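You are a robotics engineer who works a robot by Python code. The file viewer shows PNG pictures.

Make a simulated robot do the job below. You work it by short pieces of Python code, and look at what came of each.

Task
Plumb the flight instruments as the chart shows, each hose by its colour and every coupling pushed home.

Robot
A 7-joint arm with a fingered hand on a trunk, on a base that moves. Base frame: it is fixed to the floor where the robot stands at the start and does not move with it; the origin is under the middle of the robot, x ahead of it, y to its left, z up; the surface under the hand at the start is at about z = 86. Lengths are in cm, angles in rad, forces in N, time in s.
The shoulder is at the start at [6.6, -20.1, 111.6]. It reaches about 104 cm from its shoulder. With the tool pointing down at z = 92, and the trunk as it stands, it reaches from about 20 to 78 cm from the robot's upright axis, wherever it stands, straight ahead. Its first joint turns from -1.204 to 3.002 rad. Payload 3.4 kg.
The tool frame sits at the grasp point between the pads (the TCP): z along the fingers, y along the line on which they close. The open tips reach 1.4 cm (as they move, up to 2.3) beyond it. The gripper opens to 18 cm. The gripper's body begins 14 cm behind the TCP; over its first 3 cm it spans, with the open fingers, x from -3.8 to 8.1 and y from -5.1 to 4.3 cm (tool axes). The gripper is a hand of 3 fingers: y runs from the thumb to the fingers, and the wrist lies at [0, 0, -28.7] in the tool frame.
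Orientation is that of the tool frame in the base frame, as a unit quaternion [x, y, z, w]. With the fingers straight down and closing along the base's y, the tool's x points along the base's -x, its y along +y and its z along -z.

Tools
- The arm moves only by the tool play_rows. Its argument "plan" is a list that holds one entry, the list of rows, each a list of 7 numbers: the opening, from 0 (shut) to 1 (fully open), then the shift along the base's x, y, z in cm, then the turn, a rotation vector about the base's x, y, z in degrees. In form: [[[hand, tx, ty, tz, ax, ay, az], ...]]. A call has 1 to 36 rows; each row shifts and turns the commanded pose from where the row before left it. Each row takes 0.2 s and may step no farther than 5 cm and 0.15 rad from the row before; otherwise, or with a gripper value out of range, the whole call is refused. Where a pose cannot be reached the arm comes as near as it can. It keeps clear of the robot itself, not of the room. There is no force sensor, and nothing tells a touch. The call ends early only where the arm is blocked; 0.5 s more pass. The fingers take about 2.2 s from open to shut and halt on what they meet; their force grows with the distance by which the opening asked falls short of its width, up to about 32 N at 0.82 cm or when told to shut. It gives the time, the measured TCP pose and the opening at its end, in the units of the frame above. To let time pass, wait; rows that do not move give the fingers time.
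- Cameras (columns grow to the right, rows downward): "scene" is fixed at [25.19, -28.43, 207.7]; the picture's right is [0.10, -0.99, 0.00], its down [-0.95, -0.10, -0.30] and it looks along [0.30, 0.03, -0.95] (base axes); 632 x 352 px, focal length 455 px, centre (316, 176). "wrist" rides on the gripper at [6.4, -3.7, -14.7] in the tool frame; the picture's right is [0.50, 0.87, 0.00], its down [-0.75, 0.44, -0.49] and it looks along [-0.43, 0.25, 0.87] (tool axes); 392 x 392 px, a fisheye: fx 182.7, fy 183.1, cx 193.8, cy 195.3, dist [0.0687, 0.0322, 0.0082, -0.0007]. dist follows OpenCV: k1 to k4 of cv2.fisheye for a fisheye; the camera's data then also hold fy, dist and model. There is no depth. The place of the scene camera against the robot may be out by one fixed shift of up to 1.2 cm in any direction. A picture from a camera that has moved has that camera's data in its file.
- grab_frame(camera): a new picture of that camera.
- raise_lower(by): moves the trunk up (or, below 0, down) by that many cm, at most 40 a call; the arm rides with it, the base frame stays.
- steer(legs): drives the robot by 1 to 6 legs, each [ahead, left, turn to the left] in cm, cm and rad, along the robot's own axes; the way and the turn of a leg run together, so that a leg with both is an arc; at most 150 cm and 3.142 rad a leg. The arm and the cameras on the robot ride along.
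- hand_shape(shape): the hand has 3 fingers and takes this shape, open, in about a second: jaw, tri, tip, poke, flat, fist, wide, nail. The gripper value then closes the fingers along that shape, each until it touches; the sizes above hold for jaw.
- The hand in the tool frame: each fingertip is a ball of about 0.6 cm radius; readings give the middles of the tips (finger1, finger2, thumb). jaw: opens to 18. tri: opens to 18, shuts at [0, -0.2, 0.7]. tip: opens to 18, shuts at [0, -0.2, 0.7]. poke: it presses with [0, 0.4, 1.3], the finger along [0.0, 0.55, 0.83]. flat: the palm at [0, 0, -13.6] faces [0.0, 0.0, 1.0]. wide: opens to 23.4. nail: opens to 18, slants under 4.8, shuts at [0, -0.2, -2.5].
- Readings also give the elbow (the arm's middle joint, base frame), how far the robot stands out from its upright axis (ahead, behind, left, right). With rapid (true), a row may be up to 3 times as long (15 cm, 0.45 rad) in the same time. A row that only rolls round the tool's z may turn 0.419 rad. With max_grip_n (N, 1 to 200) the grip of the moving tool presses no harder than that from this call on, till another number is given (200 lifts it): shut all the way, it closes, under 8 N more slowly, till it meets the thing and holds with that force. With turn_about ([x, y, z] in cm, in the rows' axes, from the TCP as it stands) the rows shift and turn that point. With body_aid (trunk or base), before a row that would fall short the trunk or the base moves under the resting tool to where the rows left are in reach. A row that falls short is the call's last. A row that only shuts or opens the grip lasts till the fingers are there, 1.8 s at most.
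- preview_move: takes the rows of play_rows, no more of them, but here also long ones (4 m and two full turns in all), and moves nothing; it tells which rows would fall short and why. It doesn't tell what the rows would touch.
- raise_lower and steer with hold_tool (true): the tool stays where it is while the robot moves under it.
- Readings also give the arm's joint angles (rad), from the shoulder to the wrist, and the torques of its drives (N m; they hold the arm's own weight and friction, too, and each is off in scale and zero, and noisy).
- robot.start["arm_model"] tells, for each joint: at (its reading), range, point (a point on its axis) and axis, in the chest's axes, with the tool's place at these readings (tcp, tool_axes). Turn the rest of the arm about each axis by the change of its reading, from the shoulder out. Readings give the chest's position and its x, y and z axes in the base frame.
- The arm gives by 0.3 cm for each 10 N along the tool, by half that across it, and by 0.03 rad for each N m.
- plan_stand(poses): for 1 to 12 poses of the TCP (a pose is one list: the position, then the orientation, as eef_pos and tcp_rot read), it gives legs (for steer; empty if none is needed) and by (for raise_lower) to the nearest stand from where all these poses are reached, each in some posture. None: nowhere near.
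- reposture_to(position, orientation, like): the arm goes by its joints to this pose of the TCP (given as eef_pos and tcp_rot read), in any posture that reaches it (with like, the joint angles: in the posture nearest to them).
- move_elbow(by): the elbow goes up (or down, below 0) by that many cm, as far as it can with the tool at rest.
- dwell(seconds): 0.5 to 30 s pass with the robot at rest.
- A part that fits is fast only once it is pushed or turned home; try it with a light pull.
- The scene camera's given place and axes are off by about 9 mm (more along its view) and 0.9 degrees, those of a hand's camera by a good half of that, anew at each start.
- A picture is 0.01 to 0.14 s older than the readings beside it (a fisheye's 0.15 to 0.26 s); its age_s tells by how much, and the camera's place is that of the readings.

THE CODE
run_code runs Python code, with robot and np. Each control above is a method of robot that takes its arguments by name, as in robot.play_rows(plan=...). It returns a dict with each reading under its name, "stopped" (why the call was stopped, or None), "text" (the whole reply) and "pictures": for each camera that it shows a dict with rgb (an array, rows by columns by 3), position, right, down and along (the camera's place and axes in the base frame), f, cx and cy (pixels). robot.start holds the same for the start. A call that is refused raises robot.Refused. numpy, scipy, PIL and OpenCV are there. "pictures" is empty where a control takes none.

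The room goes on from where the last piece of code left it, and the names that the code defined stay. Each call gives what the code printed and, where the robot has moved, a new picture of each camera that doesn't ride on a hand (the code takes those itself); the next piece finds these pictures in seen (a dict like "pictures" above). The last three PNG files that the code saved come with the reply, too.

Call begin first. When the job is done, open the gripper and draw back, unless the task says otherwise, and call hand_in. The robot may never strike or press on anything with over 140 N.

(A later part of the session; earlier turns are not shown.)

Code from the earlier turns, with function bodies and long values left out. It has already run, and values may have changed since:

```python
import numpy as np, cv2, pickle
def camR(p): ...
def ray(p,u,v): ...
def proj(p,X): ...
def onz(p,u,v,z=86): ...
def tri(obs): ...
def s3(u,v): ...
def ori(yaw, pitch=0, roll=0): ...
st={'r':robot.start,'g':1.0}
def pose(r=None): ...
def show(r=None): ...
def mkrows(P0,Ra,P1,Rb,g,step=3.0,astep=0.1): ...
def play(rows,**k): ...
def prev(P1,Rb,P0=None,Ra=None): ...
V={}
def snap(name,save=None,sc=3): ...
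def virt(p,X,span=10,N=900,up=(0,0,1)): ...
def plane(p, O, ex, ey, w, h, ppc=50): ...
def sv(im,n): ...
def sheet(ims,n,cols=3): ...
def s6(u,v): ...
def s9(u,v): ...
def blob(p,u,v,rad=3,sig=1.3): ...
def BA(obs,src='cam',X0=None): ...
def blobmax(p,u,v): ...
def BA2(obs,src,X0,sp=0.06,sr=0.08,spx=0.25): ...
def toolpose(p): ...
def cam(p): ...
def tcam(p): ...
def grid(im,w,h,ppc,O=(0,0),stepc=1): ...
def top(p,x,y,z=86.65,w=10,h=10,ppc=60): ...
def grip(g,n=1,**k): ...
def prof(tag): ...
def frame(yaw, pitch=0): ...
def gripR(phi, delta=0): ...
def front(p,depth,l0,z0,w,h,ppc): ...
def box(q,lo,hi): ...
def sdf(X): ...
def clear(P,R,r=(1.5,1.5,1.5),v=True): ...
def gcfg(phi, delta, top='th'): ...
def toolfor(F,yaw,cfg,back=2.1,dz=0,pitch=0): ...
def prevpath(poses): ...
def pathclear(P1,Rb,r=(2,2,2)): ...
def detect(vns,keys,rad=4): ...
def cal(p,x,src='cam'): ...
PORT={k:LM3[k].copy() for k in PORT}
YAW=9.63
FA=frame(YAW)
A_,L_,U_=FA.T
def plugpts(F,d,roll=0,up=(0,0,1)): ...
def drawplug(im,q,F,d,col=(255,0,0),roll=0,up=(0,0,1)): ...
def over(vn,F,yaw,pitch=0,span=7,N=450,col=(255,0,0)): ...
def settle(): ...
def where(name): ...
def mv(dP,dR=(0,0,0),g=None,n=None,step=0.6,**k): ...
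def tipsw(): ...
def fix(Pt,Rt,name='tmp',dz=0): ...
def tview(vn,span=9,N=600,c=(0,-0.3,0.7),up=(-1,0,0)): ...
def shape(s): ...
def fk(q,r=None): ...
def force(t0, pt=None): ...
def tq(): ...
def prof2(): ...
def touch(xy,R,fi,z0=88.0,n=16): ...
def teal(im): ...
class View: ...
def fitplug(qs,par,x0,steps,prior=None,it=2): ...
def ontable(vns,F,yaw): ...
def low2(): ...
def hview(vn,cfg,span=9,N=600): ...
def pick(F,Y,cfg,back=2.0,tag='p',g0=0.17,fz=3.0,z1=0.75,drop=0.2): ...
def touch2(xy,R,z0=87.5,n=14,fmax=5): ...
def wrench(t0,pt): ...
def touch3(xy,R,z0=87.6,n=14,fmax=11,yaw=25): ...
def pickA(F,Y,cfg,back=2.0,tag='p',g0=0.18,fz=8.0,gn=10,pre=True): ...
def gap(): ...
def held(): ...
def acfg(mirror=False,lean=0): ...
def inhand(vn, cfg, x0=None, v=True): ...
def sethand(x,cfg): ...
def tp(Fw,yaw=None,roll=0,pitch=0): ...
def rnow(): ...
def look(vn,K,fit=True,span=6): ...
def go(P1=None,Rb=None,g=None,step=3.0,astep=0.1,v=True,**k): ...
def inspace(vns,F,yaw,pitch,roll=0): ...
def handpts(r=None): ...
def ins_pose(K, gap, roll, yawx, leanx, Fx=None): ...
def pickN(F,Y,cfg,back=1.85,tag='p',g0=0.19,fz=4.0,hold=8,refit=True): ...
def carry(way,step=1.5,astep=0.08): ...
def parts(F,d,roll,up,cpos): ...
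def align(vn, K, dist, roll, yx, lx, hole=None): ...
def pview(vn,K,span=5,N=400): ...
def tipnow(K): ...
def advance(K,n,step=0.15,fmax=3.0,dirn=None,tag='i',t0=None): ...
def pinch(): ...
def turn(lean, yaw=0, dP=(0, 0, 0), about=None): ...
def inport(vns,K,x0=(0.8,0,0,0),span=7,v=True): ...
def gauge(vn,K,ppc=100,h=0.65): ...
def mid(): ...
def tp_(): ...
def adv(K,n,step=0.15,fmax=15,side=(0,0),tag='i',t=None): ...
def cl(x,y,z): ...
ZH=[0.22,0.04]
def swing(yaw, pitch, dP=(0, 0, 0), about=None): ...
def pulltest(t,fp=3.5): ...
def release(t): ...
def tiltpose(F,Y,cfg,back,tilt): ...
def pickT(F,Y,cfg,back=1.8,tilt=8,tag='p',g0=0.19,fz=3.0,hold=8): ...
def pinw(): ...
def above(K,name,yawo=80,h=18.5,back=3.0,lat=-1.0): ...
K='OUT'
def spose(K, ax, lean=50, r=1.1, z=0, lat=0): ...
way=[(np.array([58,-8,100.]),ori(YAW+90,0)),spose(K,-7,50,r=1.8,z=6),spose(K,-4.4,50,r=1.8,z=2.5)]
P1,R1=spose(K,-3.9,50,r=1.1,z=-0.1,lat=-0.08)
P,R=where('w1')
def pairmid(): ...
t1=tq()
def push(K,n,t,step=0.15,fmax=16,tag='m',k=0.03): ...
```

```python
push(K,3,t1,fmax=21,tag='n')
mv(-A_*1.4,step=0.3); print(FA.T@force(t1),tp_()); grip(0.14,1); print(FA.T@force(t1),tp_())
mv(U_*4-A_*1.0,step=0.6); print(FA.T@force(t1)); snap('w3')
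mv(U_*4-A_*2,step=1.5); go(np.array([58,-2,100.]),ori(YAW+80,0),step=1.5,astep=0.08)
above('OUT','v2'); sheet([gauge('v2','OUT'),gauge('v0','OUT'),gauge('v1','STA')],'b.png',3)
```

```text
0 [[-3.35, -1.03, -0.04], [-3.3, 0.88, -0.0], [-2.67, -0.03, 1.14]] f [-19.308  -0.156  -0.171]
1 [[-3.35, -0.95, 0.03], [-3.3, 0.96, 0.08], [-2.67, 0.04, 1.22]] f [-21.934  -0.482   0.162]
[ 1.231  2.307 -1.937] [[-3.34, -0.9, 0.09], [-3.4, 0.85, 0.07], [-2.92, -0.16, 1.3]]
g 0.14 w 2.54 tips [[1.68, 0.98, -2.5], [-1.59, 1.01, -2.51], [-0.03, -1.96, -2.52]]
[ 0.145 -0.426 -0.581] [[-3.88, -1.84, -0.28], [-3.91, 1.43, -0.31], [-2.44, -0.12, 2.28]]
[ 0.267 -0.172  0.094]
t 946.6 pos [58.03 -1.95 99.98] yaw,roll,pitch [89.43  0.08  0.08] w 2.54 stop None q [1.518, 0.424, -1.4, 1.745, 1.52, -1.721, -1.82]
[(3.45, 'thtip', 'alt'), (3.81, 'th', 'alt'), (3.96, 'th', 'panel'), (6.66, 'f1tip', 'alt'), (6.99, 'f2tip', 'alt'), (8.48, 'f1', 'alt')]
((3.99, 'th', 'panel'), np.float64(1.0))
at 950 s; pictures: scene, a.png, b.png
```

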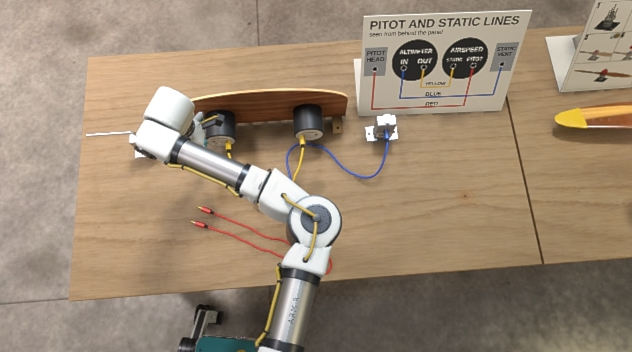

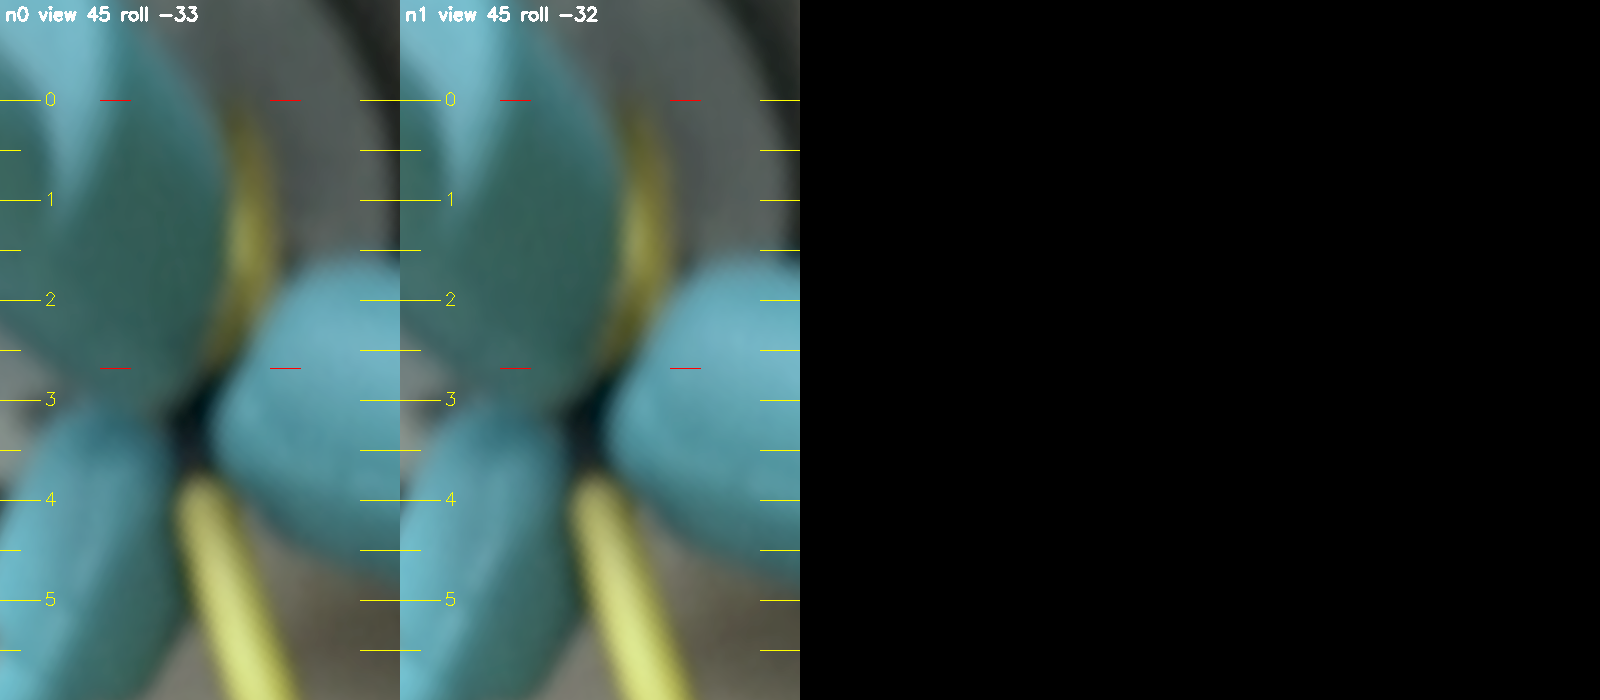

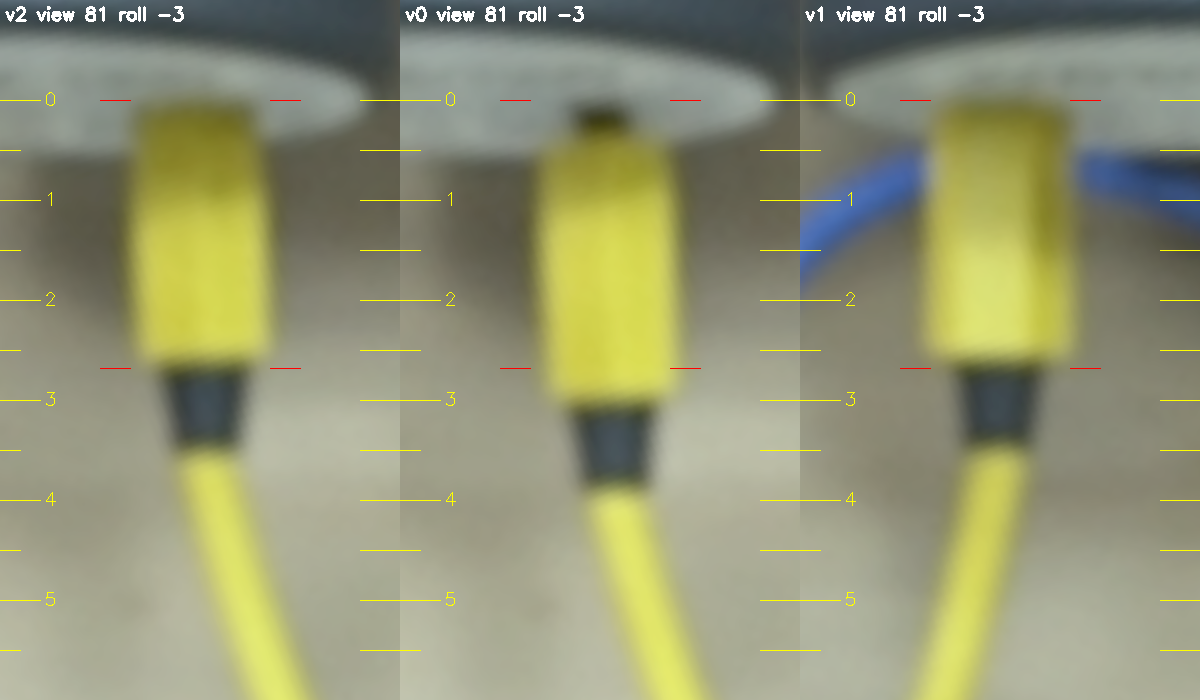

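```python
cfg=acfg(); R1=ori(85,0)
way=[(np.array([50,-4,101.]),R1),(np.array([37,-16,98.]),R1),(np.array([35.5,-17,91.]),R1)]; prevpath(way)
for P1,R1 in way: print(pathclear(P1,R1,None)); go(P1,R1,g=0.19,step=2.5)
settle(); snap('b0'); sv(top(V['b0'],38,-17,z=86.7,w=22,h=22,ppc=42),'a.png')
```

```text
3 would fall short: row 2, 3 (row 2: joint 4 at its end (1 is at the shoulder); short by 1.9 cm and 0.0 rad; another posture of the arm reaches the last pose; with body_aid the robot looks for a place from which the rows are in reach)
fingertips at the last pose, as now bent (base frame): [[34.3, -18.6, 93.4], [34.6, -15.3, 93.4], [37.3, -17.2, 93.5]]
((3.24, 'thtip', 'alt'), np.float64(0.0))
t 951.4 pos [ 49.82  -4.19 101.14] yaw,roll,pitch [84.89 -0.08  0.08] w 3.33 stop None q [1.51, 0.562, -1.365, 2.068, 1.574, -1.749, -1.553]
((13.75, 'f2tip', 'table'), np.float64(1.0))
t 953.4 pos [ 38.24 -15.29  97.98] yaw,roll,pitch [84.89 -0.08  0.08] w 3.33 stop None q [1.426, 0.955, -1.356, 2.519, 1.571, -1.698, -1.499]
t 953.4 pos [ 38.24 -15.29  97.98] yaw,roll,pitch [84.89 -0.08  0.08] w 3.33 stop None q [1.426, 0.955, -1.356, 2.519, 1.571, -1.698, -1.499]
Traceback (most recent call last):
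  File "code147", line 3, in <module>
    for P1,R1 in way: print(pathclear(P1,R1,None)); go(P1,R1,g=0.19,step=2.5)
                                                    ~~^^^^^^^^^^^^^^^^^^^^^^^
  File "code66", line 8, in go
    if e>1.0 or a>3: show(); raise RuntimeError('fell short by %.1f cm %.1f deg'%(e,a))
                             ^^^^^^^^^^^^^^^^^^^^^^^^^^^^^^^^^^^^^^^^^^^^^^^^^^^^^^^^^^
RuntimeError: fell short by 1.4 cm 0.2 deg
at 953 s; pictures: scene
```

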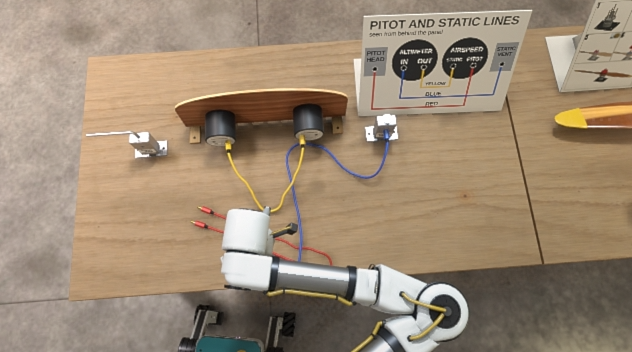

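```python
settle(); snap('b0'); sv(top(V['b0'],40,-17,z=86.7,w=24,h=24,ppc=40),'a.png')
print(st['r']['text'][-900:])
for xy in ((35.5,-18),(37,-17),(38,-15),(40,-12),(36,-8)):
    print(xy,end=' '); prevpath([(np.array([xy[0],xy[1],84.2]),ori(85,0))])
```

```text
t: 953.9
eef_pos: [38.21, -15.28, 97.98]
tcp_rot: [-0.675, 0.738, 0.0, 0.0]
grip_width: 3.33
shape: nail
fingertips: [[1.95, 1.19, -2.41], [-2.06, 1.17, -2.38], [0.0, -2.24, -2.48]]
joint angles: [1.426, 0.955, -1.356, 2.519, 1.573, -1.698, -1.499]
joint torques: [13.61, 1.98, 6.71, -2.68, -0.29, 0.08, -0.06]
elbow: [27.12, -49.63, 122.57]
trunk travel left (down, up): [-36.9, 17.3]
robot x, y, heading: [-0.21, -0.07, -0.001]
stands out: [47.9, 25.6, 23.9, 57.6]
chest position: [1.09, -0.56, 126.25]
chest axes: [[0.9996, 0.0001, -0.0296], [0.0001, 1.0, 0.0044], [0.0296, -0.0044, 0.9996]]
(35.5, -18) 1 would fall short: row 1 (row 1: joint 4, 6 at its end (1 is at the shoulder); short by 11.9 cm and 0.0 rad; another posture of the arm reaches the last pose; with body_aid the robot looks for a place from which the rows are in reach)
fingertips at the last pose, as now bent (base frame): [[34.1, -19.7, 86.7], [34.4, -15.7, 86.7], [37.7, -18.0, 86.8]]
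(37, -17) 1 every row is in reach
fingertips at the last pose, as now bent (base frame): [[35.6, -18.7, 86.7], [35.9, -14.7, 86.7], [39.2, -17.0, 86.8]]
(38, -15) 1 every row is in reach
fingertips at the last pose, as now bent (base frame): [[36.6, -16.7, 86.7], [36.9, -12.7, 86.7], [40.2, -15.0, 86.8]]
(40, -12) 1 every row is in reach
fingertips at the last pose, as now bent (base frame): [[38.6, -13.7, 86.7], [38.9, -9.7, 86.7], [42.2, -12.0, 86.8]]
(36, -8) 1 every row is in reach
fingertips at the last pose, as now bent (base frame): [[34.6, -9.7, 86.7], [34.9, -5.7, 86.7], [38.2, -8.0, 86.8]]
at 954 s; pictures: scene, a.png
```

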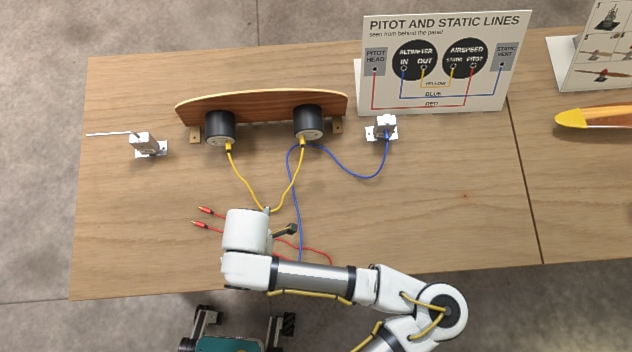

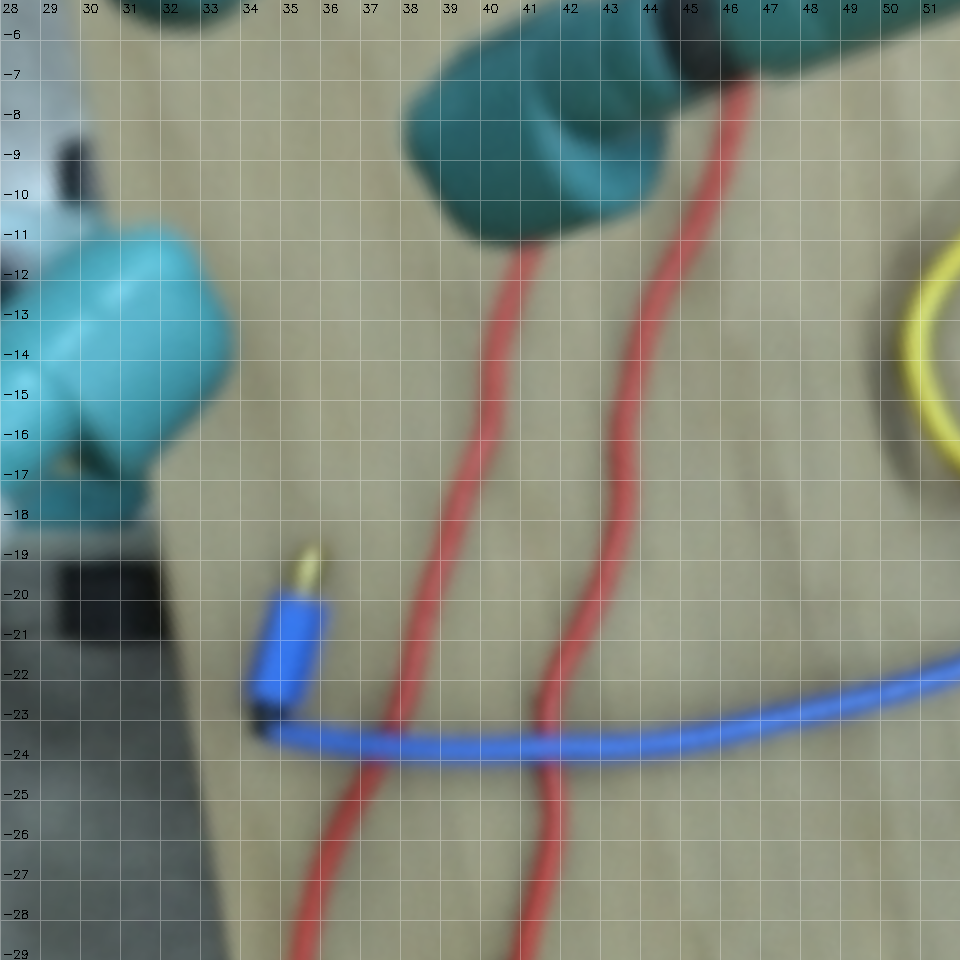

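```python
st['r']=robot.raise_lower(by=10); show()
F,Y=ontable(['b0'],[35.5,-20.1],76)
st['r']=robot.hand_shape(shape='poke'); st['g']=1.0; print(st['r']['fingertips'])
R1=ori(85,0); prevpath([(np.array([35.3,-21,94.]),R1),(np.array([35.3,-21,88.5]),R1),(np.array([37,-8,88.5]),R1),(np.array([38,2,88.5]),R1)])
```

```text
t 955.8 pos [ 38.25 -15.19 107.99] yaw,roll,pitch [84.89  0.   -0.  ] w 3.33 stop None q [1.216, 0.911, -1.164, 2.494, 1.534, -1.819, -1.517]
plug [ 35.558 -19.923] 73.9722738452498 223.95354425406163
[[1.22, 0.68, -4.1], [-1.2, 0.53, -4.1], [0.01, 0.71, 0.73]]
4 every row is in reach
fingertips at the last pose, as now bent (base frame): [[37.1, 0.8, 92.6], [37.4, 3.3, 92.6], [37.2, 2.1, 87.8]]
at 957 s; pictures: scene
```

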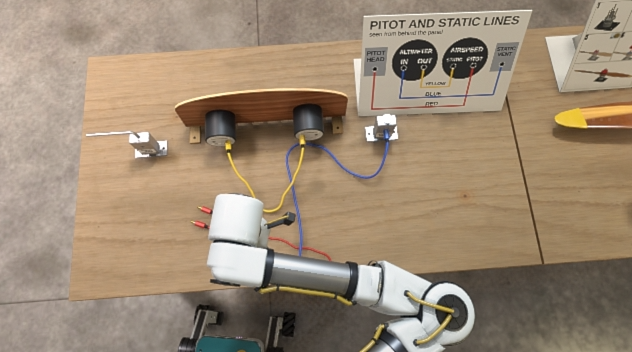

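```python
go(np.array([37.5,-19,99.]),R1,step=2); go(np.array([36.5,-19.5,93.]),R1,step=1.5); settle(); snap('b1'); print(st['r']['fingertips'])
F,Y=ontable(['b1'],F,Y); sheet([over('b1',F,Y,span=12,N=700)],'a.png',1)
```

```text
t 959.0 pos [ 37.39 -18.97  99.04] yaw,roll,pitch [84.89  0.   -0.  ] w 0.0 stop None q [1.084, 1.045, -1.342, 2.491, 1.265, -1.644, -1.646]
t 960.4 pos [ 36.46 -19.53  92.86] yaw,roll,pitch [85.38  0.24 -0.09] w 0.0 stop None q [0.965, 1.052, -1.424, 2.447, 1.089, -1.555, -1.684]
[[1.37, 0.87, -4.6], [-1.45, 0.76, -4.68], [0.02, 0.01, 0.68]]
plug [ 35.492 -19.911] 73.77998949248196 339.03879855500617
at 961 s; pictures: scene, a.png
```

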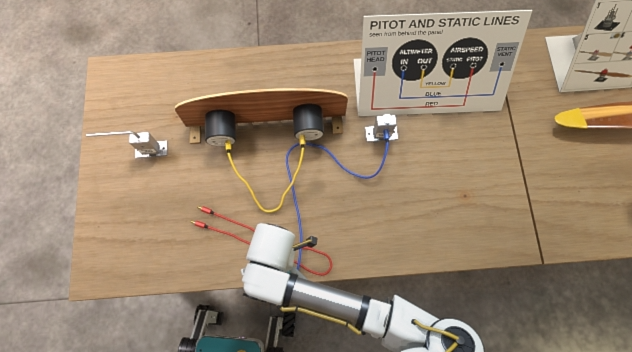

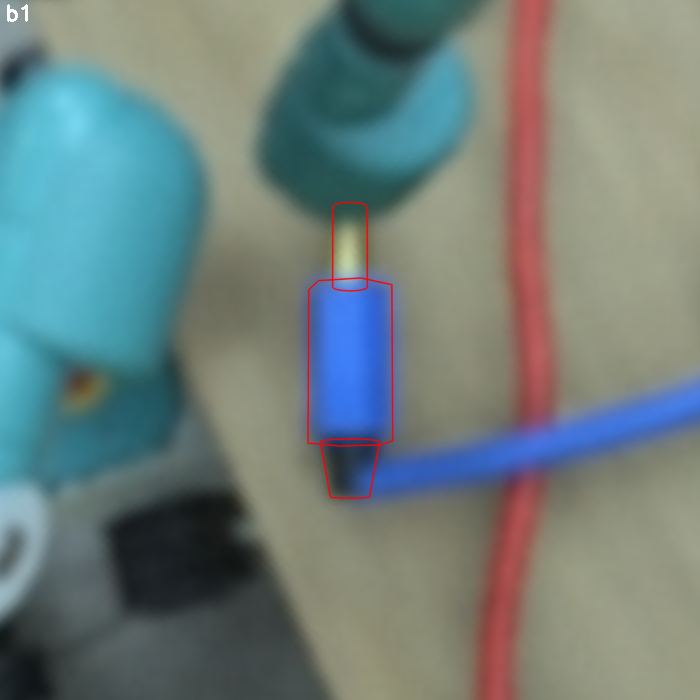

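```python
d=frame(Y)[:,0]; c=F-d*1.3+frame(Y)[:,1]*0.08
T=tipsw()[2]; mv(np.array([c[0],c[1],89.2])-T,step=0.8); settle(); P,R=where('b2'); T=P+R@st['r']['fingertips'][2]; print(T,c); mv(np.array([c[0],c[1],88.5])-T); settle(); t2=tq()
for i in range(9):
    mv([0,0,-0.12]); f=force(t2); print(tipsw()[2],f)
    if f[2]>2.2: break
snap('b3'); ims=[top(V['b3'],37,-19,z=86.9,w=14,h=14,ppc=40)]
for k in range(2):
    mv(frame(78)[:,0]*2,step=0.4); print(tipsw()[2],force(t2)); snap('b%d'%(4+k)); ims.append(top(V['b%d'%(4+k)],37,-19,z=86.9,w=14,h=14,ppc=40))
sheet(ims,'a.png',3)
```

```text
[ 35.152 -21.134  89.309] [ 35.052 -21.137  86.72 ]
[ 34.946 -21.16   88.32 ] [-0.505 -0.234  1.26 ]
[ 34.956 -21.21   88.2  ] [-0.579 -0.432  1.391]
[ 34.984 -21.23   88.2  ] [-0.557 -0.451  1.453]
[ 35.039 -21.107  88.11 ] [-0.475 -0.548  1.13 ]
[ 35.079 -21.107  88.08 ] [-0.221 -0.389  4.426]
[ 35.569 -19.263  87.809] [ 0.013 -0.439 -0.548]
[ 35.81  -17.301  87.86 ] [-0.567 -0.83  -1.268]
at 970 s; pictures: scene, a.png
```

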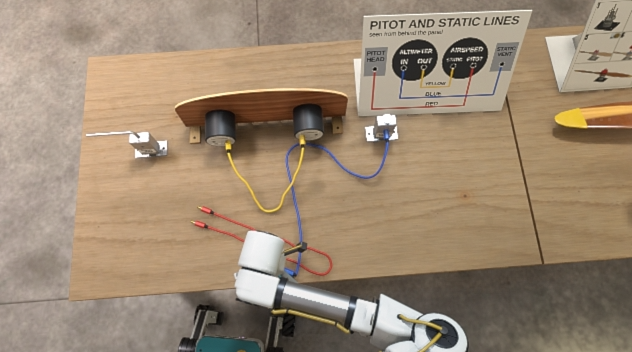

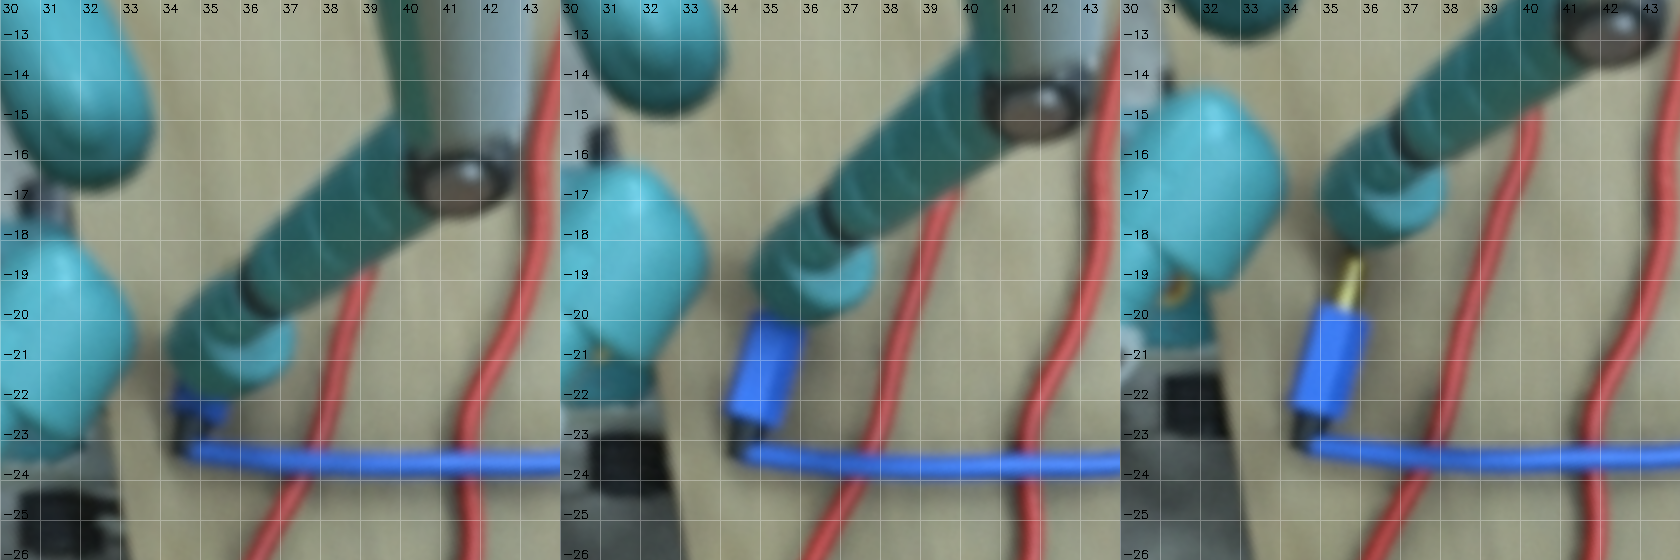

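```python
T=tipsw()[2]; mv(np.array([37.3,-19.0,87.9])-T,step=0.5); settle(); t2=tq()
for i in range(5):
    mv([0,0,-0.22]); f=force(t2); print(tipsw()[2],f)
    if f[2]>2.5 or tipsw()[2][2]<86.88: break
mv([2.4,-1.4,0],step=0.3); print(tipsw()[2],force(t2)); mv([-0.5,0.3,0]); mv([0,0,2.5],step=0.6); mv([-1,3,3],step=1); settle(); snap('b6')
sv(top(V['b6'],38,-21,z=86.6,w=16,h=16,ppc=50),'a.png')
```

```text
[ 37.371 -19.091  87.85 ] [-0.383 -0.398  0.956]
[ 37.271 -19.041  87.45 ] [-0.337 -0.521  1.102]
[ 37.311 -19.041  87.24 ] [-0.404 -0.537  1.22 ]
[ 37.281 -19.101  87.05 ] [-0.4   -0.556  1.161]
[ 37.45  -18.861  86.85 ] [-0.247 -0.576  0.821]
[ 39.72  -20.481  86.83 ] [-0.522  0.404 -1.185]
at 981 s; pictures: scene, a.png
```

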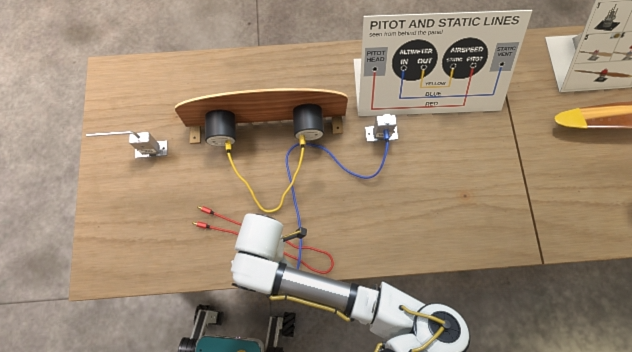

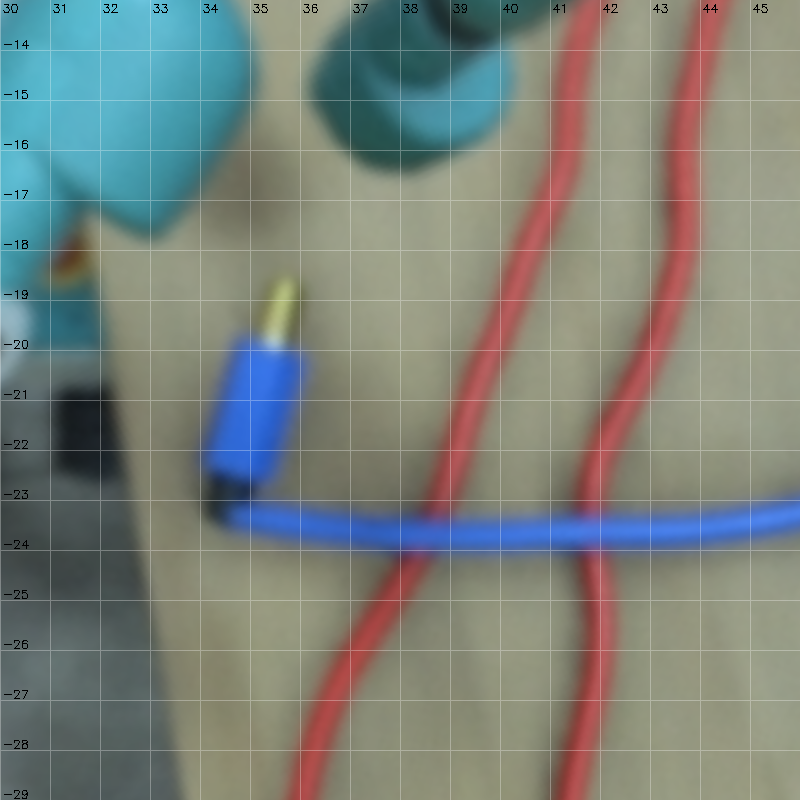

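```python
mv([0,0,3],step=1.5); shape('nail'); grip(0.19,1,max_grip_n=5)
F,Y=ontable(['b6'],F,Y); Pg,Rg=tiltpose(F,Y,cfg,1.75,5); prevpath([(Pg+[0,0,3],Rg),(Pg-[0,0,0.3],Rg),(Pg+[0,0,3],Rg),(Pg+[4,6,7],Rg)])
```

```text
g 0.19 w 3.38 tips [[1.86, 1.13, -2.57], [-1.92, 1.09, -2.64], [-0.04, -2.15, -2.57]]
plug [ 35.479 -19.963] 73.44854173624702 332.2214587398723
4 every row is in reach
fingertips at the last pose, as now bent (base frame): [[36.9, -17.0, 93.7], [38.0, -13.4, 93.7], [40.6, -16.2, 94.0]]
at 986 s; pictures: scene
```

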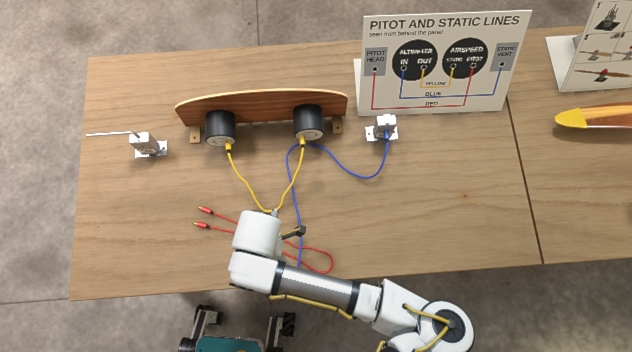

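```python
ZH[:]=[0.22,0.06]
pickT(F,Y,cfg,back=1.75,tilt=5,fz=3.5); show()
x,Fh,dh,im=inhand('p3',cfg,[1.8,-0.2,0.35,-0.7,0,1.5]); sv(im,'b.png')
```

```text
[(28.07, 'th', 'asi'), (32.09, 'thtip', 'asi'), (32.12, 'th', 'alt')]
g 0.19 w 3.5 tips [[1.98, 1.18, -2.52], [-2.0, 1.19, -2.46], [-0.04, -2.27, -2.48]]
fix [-0.069  0.107 -0.004] [-0.108 -0.073  0.388]
plug [ 35.501 -19.848] 73.4767287731061 713.162479838804
shift [0.021 0.115 0.   ] 0.028187036859080195
4 [-1.017 -0.374  5.089] [86.648 86.571 86.896]
g 0 w 1.82 tips [[1.2, 0.81, -2.59], [-1.21, 0.75, -2.62], [-0.07, -1.53, -2.54]]
g 0 w 1.81 tips [[1.16, 0.67, -2.62], [-1.21, 0.75, -2.62], [-0.07, -1.53, -2.54]]
[ 0.249 -0.389  2.212] [[-2.898  1.01  -0.187]
 [-0.528  1.094 -0.183]
 [-1.665 -1.186 -0.061]]
g 0 w 1.62 tips [[1.14, 0.65, -2.66], [-1.21, 0.75, -2.62], [0.04, -1.37, -2.52]]
t 996.7 pos [ 34.69 -21.44  85.21] yaw,roll,pitch [73.54 -5.2   0.26] w 1.62 stop None q [0.752, 1.086, -1.518, 2.402, 0.714, -1.417, -1.47]
p3 F [ 1.763 -0.137  0.194] yaw,pitch,roll [-6.311 -1.74  18.095] cost 738.8 mid [-0.002  0.115  0.08 ]
at 997 s; pictures: scene, a.png, b.png
```

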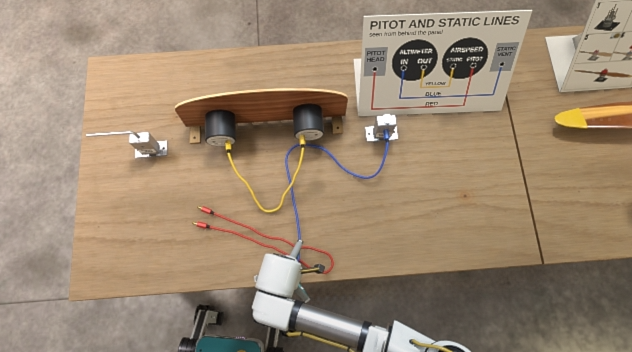

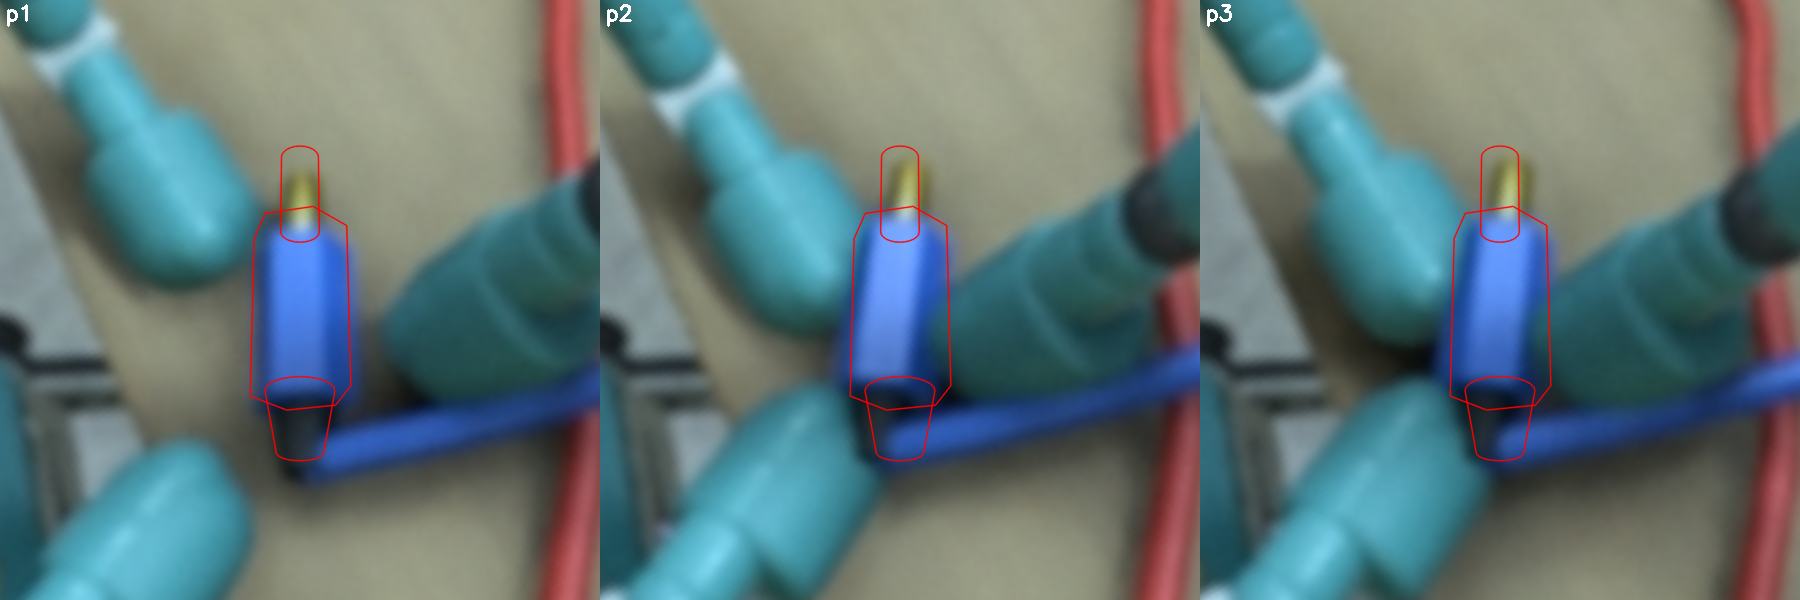

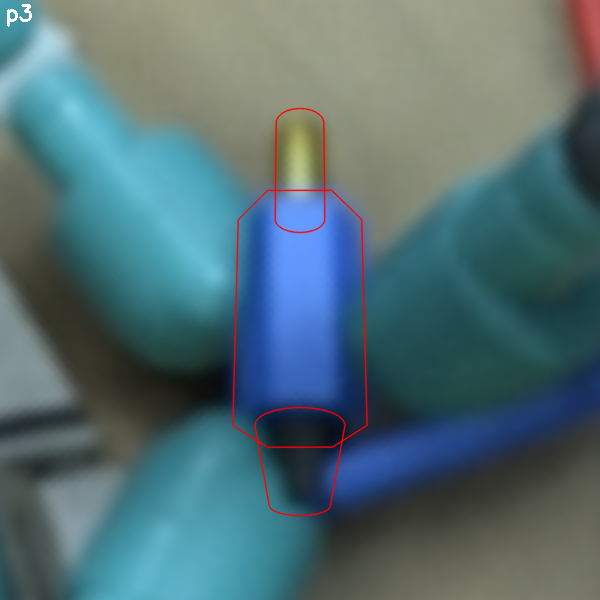

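```python
sethand(x,cfg)
way=[tp([37,-14,88.6],75,3),tp([38,-4,88.8],85),tp([38.5,3,89],90)]; prevpath(way); carry(way,step=1.0)
grip(0,1,max_grip_n=11); st['r']=robot.dwell(seconds=1.5); print(st['r']['grip_width'],st['r']['fingertips']); snap('p4')
x,Fh,dh,im=inhand('p4',cfg,x); sethand(x,cfg); sv(im,'b.png'); sv(cv2.resize(V['p4']['rgb'],None,fx=2,fy=2,interpolation=cv2.INTER_CUBIC),'a.png')
```

```text
3 every row is in reach
fingertips at the last pose, as now bent (base frame): [[37.6, 0.1, 88.8], [37.3, 2.3, 88.8], [39.5, 1.4, 88.7]]
1.62 [[1.14, 0.65, -2.66], [-1.05, 0.69, -2.54], [0.04, -1.37, -2.52]]
1.62 [[1.14, 0.65, -2.66], [-1.05, 0.69, -2.54], [0.04, -1.37, -2.52]]
1.62 [[1.14, 0.65, -2.66], [-1.05, 0.69, -2.54], [0.04, -1.37, -2.52]]
g 0 w 1.65 tips [[1.05, 0.57, -2.63], [-1.05, 0.69, -2.54], [0.04, -1.37, -2.52]]
1.59 [[1.05, 0.57, -2.63], [-1.1, 0.55, -2.58], [0.04, -1.37, -2.52]]
p4 F [ 1.781 -0.097  0.147] yaw,pitch,roll [-6.466 -0.895 22.329] cost 609.0 mid [-0.007  0.045  0.062]
at 1005 s; pictures: scene, b.png, a.png
```

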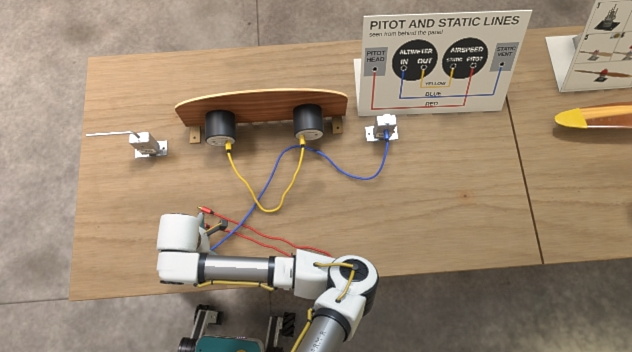

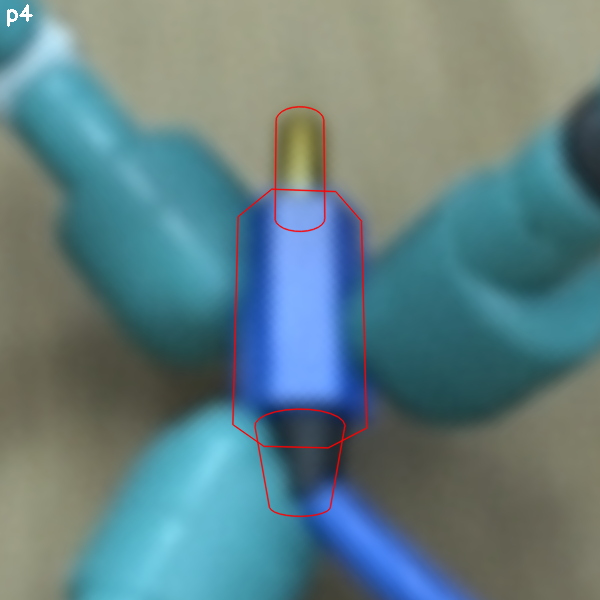

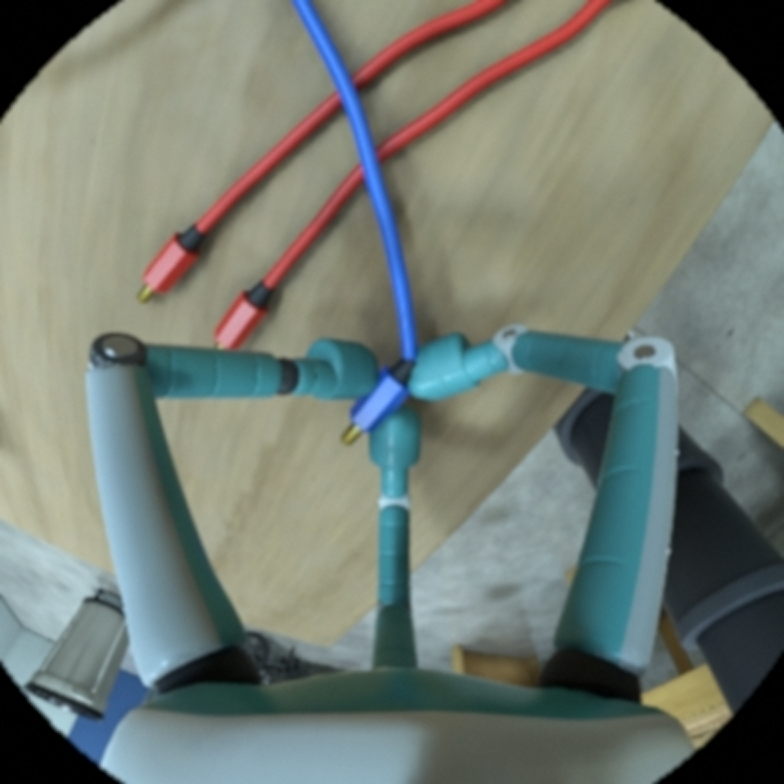

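```python
grip(0,1,max_grip_n=8); K='IN'; ROLL=30
way=[tp([41,5,93],85),tp([48,7,94],65),tp([56,5.5,94],35,10),tp(PORT[K]-A_*5+U_*0.3,None,ROLL)]
prevpath(way+[ins_pose(K,1,ROLL,0,0),ins_pose(K,0,ROLL,0,30)]); carry(way)
rel,dw,hole,im=look('s0',K,span=9); sv(im,'b.png'); sv(cv2.resize(V['s0']['rgb'],None,fx=2,fy=2,interpolation=cv2.INTER_CUBIC),'a.png'); show()
```

```text
g 0 w 1.58 tips [[1.05, 0.57, -2.63], [-1.16, 0.64, -2.6], [0.07, -1.52, -2.62]]
6 every row is in reach
fingertips at the last pose, as now bent (base frame): [[64.3, 2.3, 92.1], [66.1, 3.5, 92.9], [65.7, 1.1, 93.6]]
1.59 [[1.05, 0.57, -2.63], [-1.16, 0.64, -2.6], [0.07, -1.52, -2.62]]
1.59 [[1.05, 0.57, -2.63], [-1.16, 0.64, -2.6], [0.07, -1.52, -2.62]]
1.59 [[1.05, 0.57, -2.63], [-1.16, 0.64, -2.6], [0.07, -1.52, -2.62]]
1.59 [[1.05, 0.57, -2.63], [-1.16, 0.64, -2.6], [0.07, -1.52, -2.62]]
s0 F [ 1.836 -0.217  0.16 ] yaw,pitch,roll [-6.66   1.214 15.198] cost 818.1 mid [-0.008 -0.007  0.118]
tip rel [-3.539 -0.206  0.448] yaw,pitch [0.63  2.062] hole seen at [-0.     0.047  0.145] w 1.59
t 1013.2 pos [60.63  0.16 90.86] yaw,roll,pitch [ 16.77 -29.72  -2.68] w 1.59 stop None q [1.101, -0.035, -1.497, 1.173, 0.813, -1.909, -0.674]
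at 1013 s; pictures: scene, b.png, a.png
```

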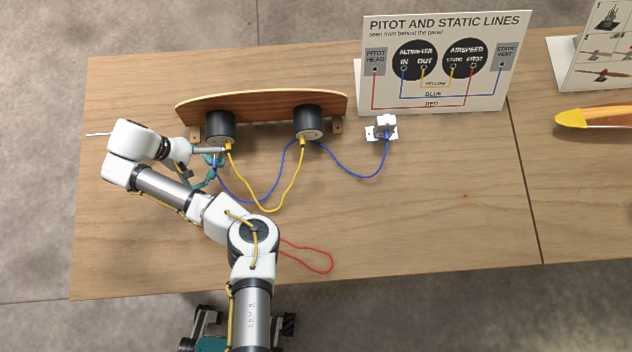

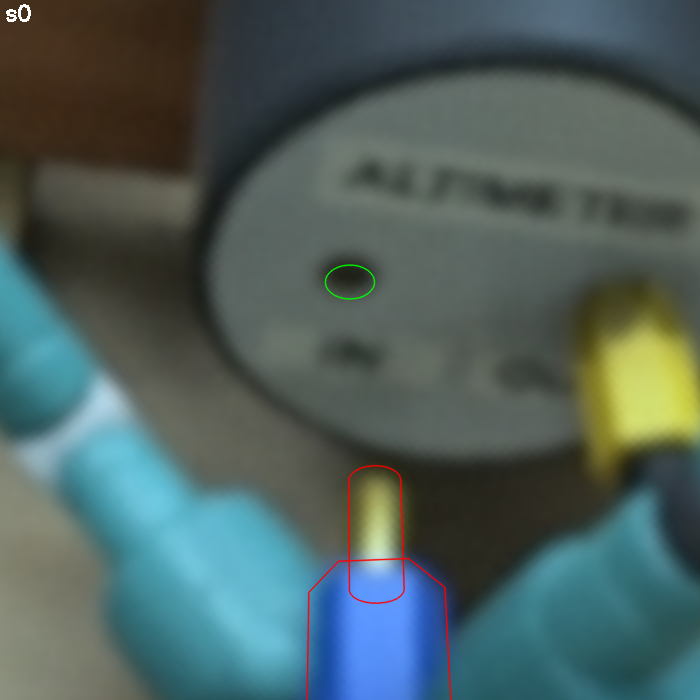

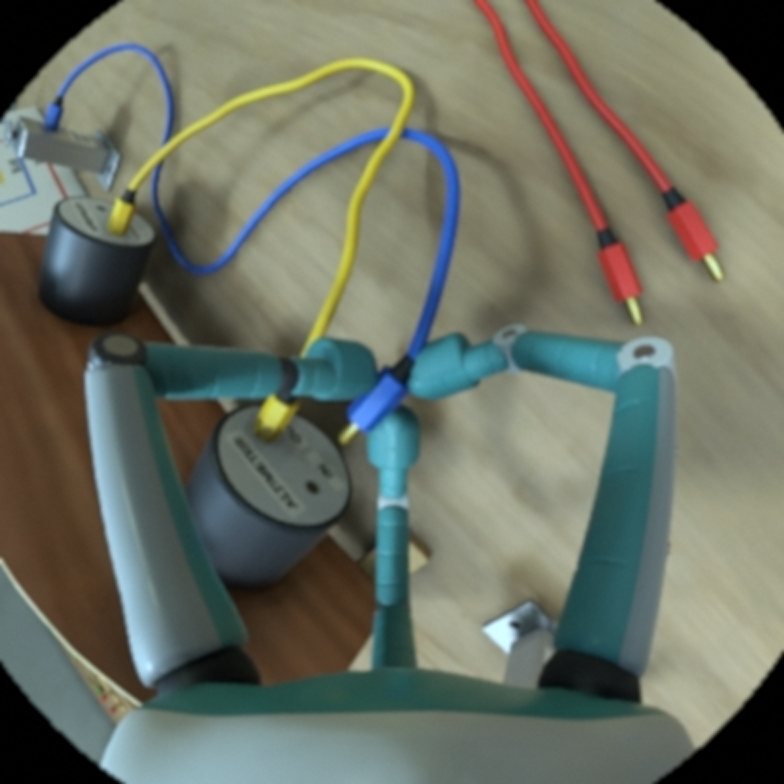

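```python
for yx,lx in ((0,0),(1,4),(3,7)):
    P1,R1=ins_pose(K,1.1,ROLL,yx,lx); print(yx,lx,clear(P1,R1,None,False)[:3])
align('s0',K,0.8,ROLL,2,5,hole)
rel,dw,hole,im2=look('s2',K,span=6); sheet([im2,gauge('s2',K)],'a.png',2); show()
```

```text
0 0 [(-0.04, 'f2tip', 'alt'), (0.5, 'f2', 'alt'), (1.38, 'thtip', 'alt')]
1 4 [(0.02, 'f2tip', 'alt'), (0.66, 'f2', 'alt'), (1.38, 'thtip', 'alt')]
3 7 [(0.09, 'f2tip', 'alt'), (0.85, 'f2', 'alt'), (1.33, 'thtip', 'alt')]
move [ 2.864  0.028 -0.415] [ 0.008 -1.292  3.594]
s2 F [ 1.816 -0.135  0.309] yaw,pitch,roll [-6.801  2.115 16.412] cost 677.2 mid [0.022 0.125 0.087]
tip rel [-0.933  0.268  0.254] yaw,pitch [4.874 3.956] hole seen at [-0.     0.081 -0.018] w 1.53
t 1015.5 pos [63.33  0.71 90.52] yaw,roll,pitch [ 20.11 -30.46  -1.55] w 1.53 stop None q [1.124, -0.07, -1.532, 1.075, 0.794, -1.827, -0.763]
at 1015 s; pictures: scene, a.png
```

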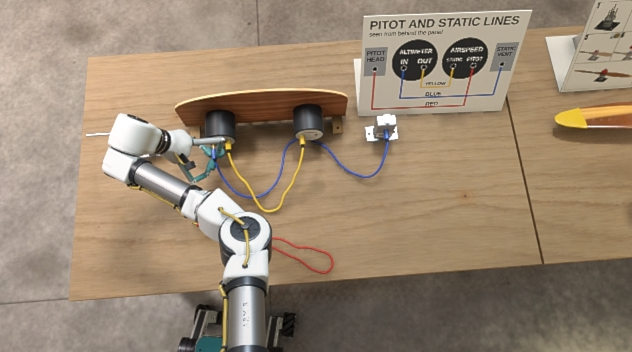

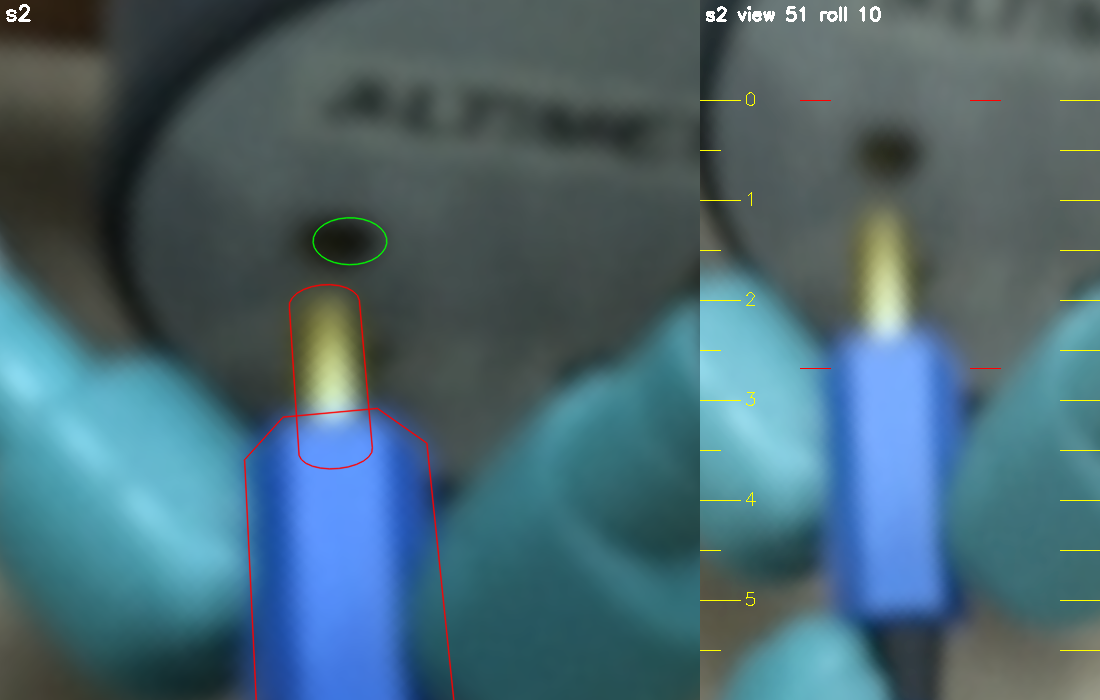

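```python
mv(-L_*0.13-U_*0.15+A_*0.45); settle(); t0=tq()
advance(K,9,step=0.15,fmax=2.0,t0=t0); print(tp_()); P,R=pose(); clear(P,R,None)
```

```text
0 tip [-0.477  0.119 -0.051] f [-0.172  0.075 -0.769] 1.53
1 tip [-0.136  0.157 -0.034] f [-0.176  0.072 -0.53 ] 1.53
2 tip [-0.049  0.132  0.076] f [-0.155 -0.017 -0.672] 1.53
3 tip [0.257 0.197 0.079] f [-0.528 -0.031 -0.445] 1.52
4 tip [ 0.272  0.311 -0.013] f [-0.696 -0.347 -0.611] 1.48
5 tip [0.367 0.275 0.017] f [-2.56  -0.181 -1.172] 1.48
[[-4.01, 0.78, -0.84], [-2.17, 1.03, -0.85], [-2.65, -0.97, 0.09]]
[(0.22, 'f2tip', 'alt'), (0.65, 'f2', 'alt'), (1.16, 'thtip', 'alt'), (1.69, 'th', 'alt'), (3.42, 'f1tip', 'alt'), (3.61, 'f2', 'panel')]
at 1020 s; pictures: scene, a.png
```

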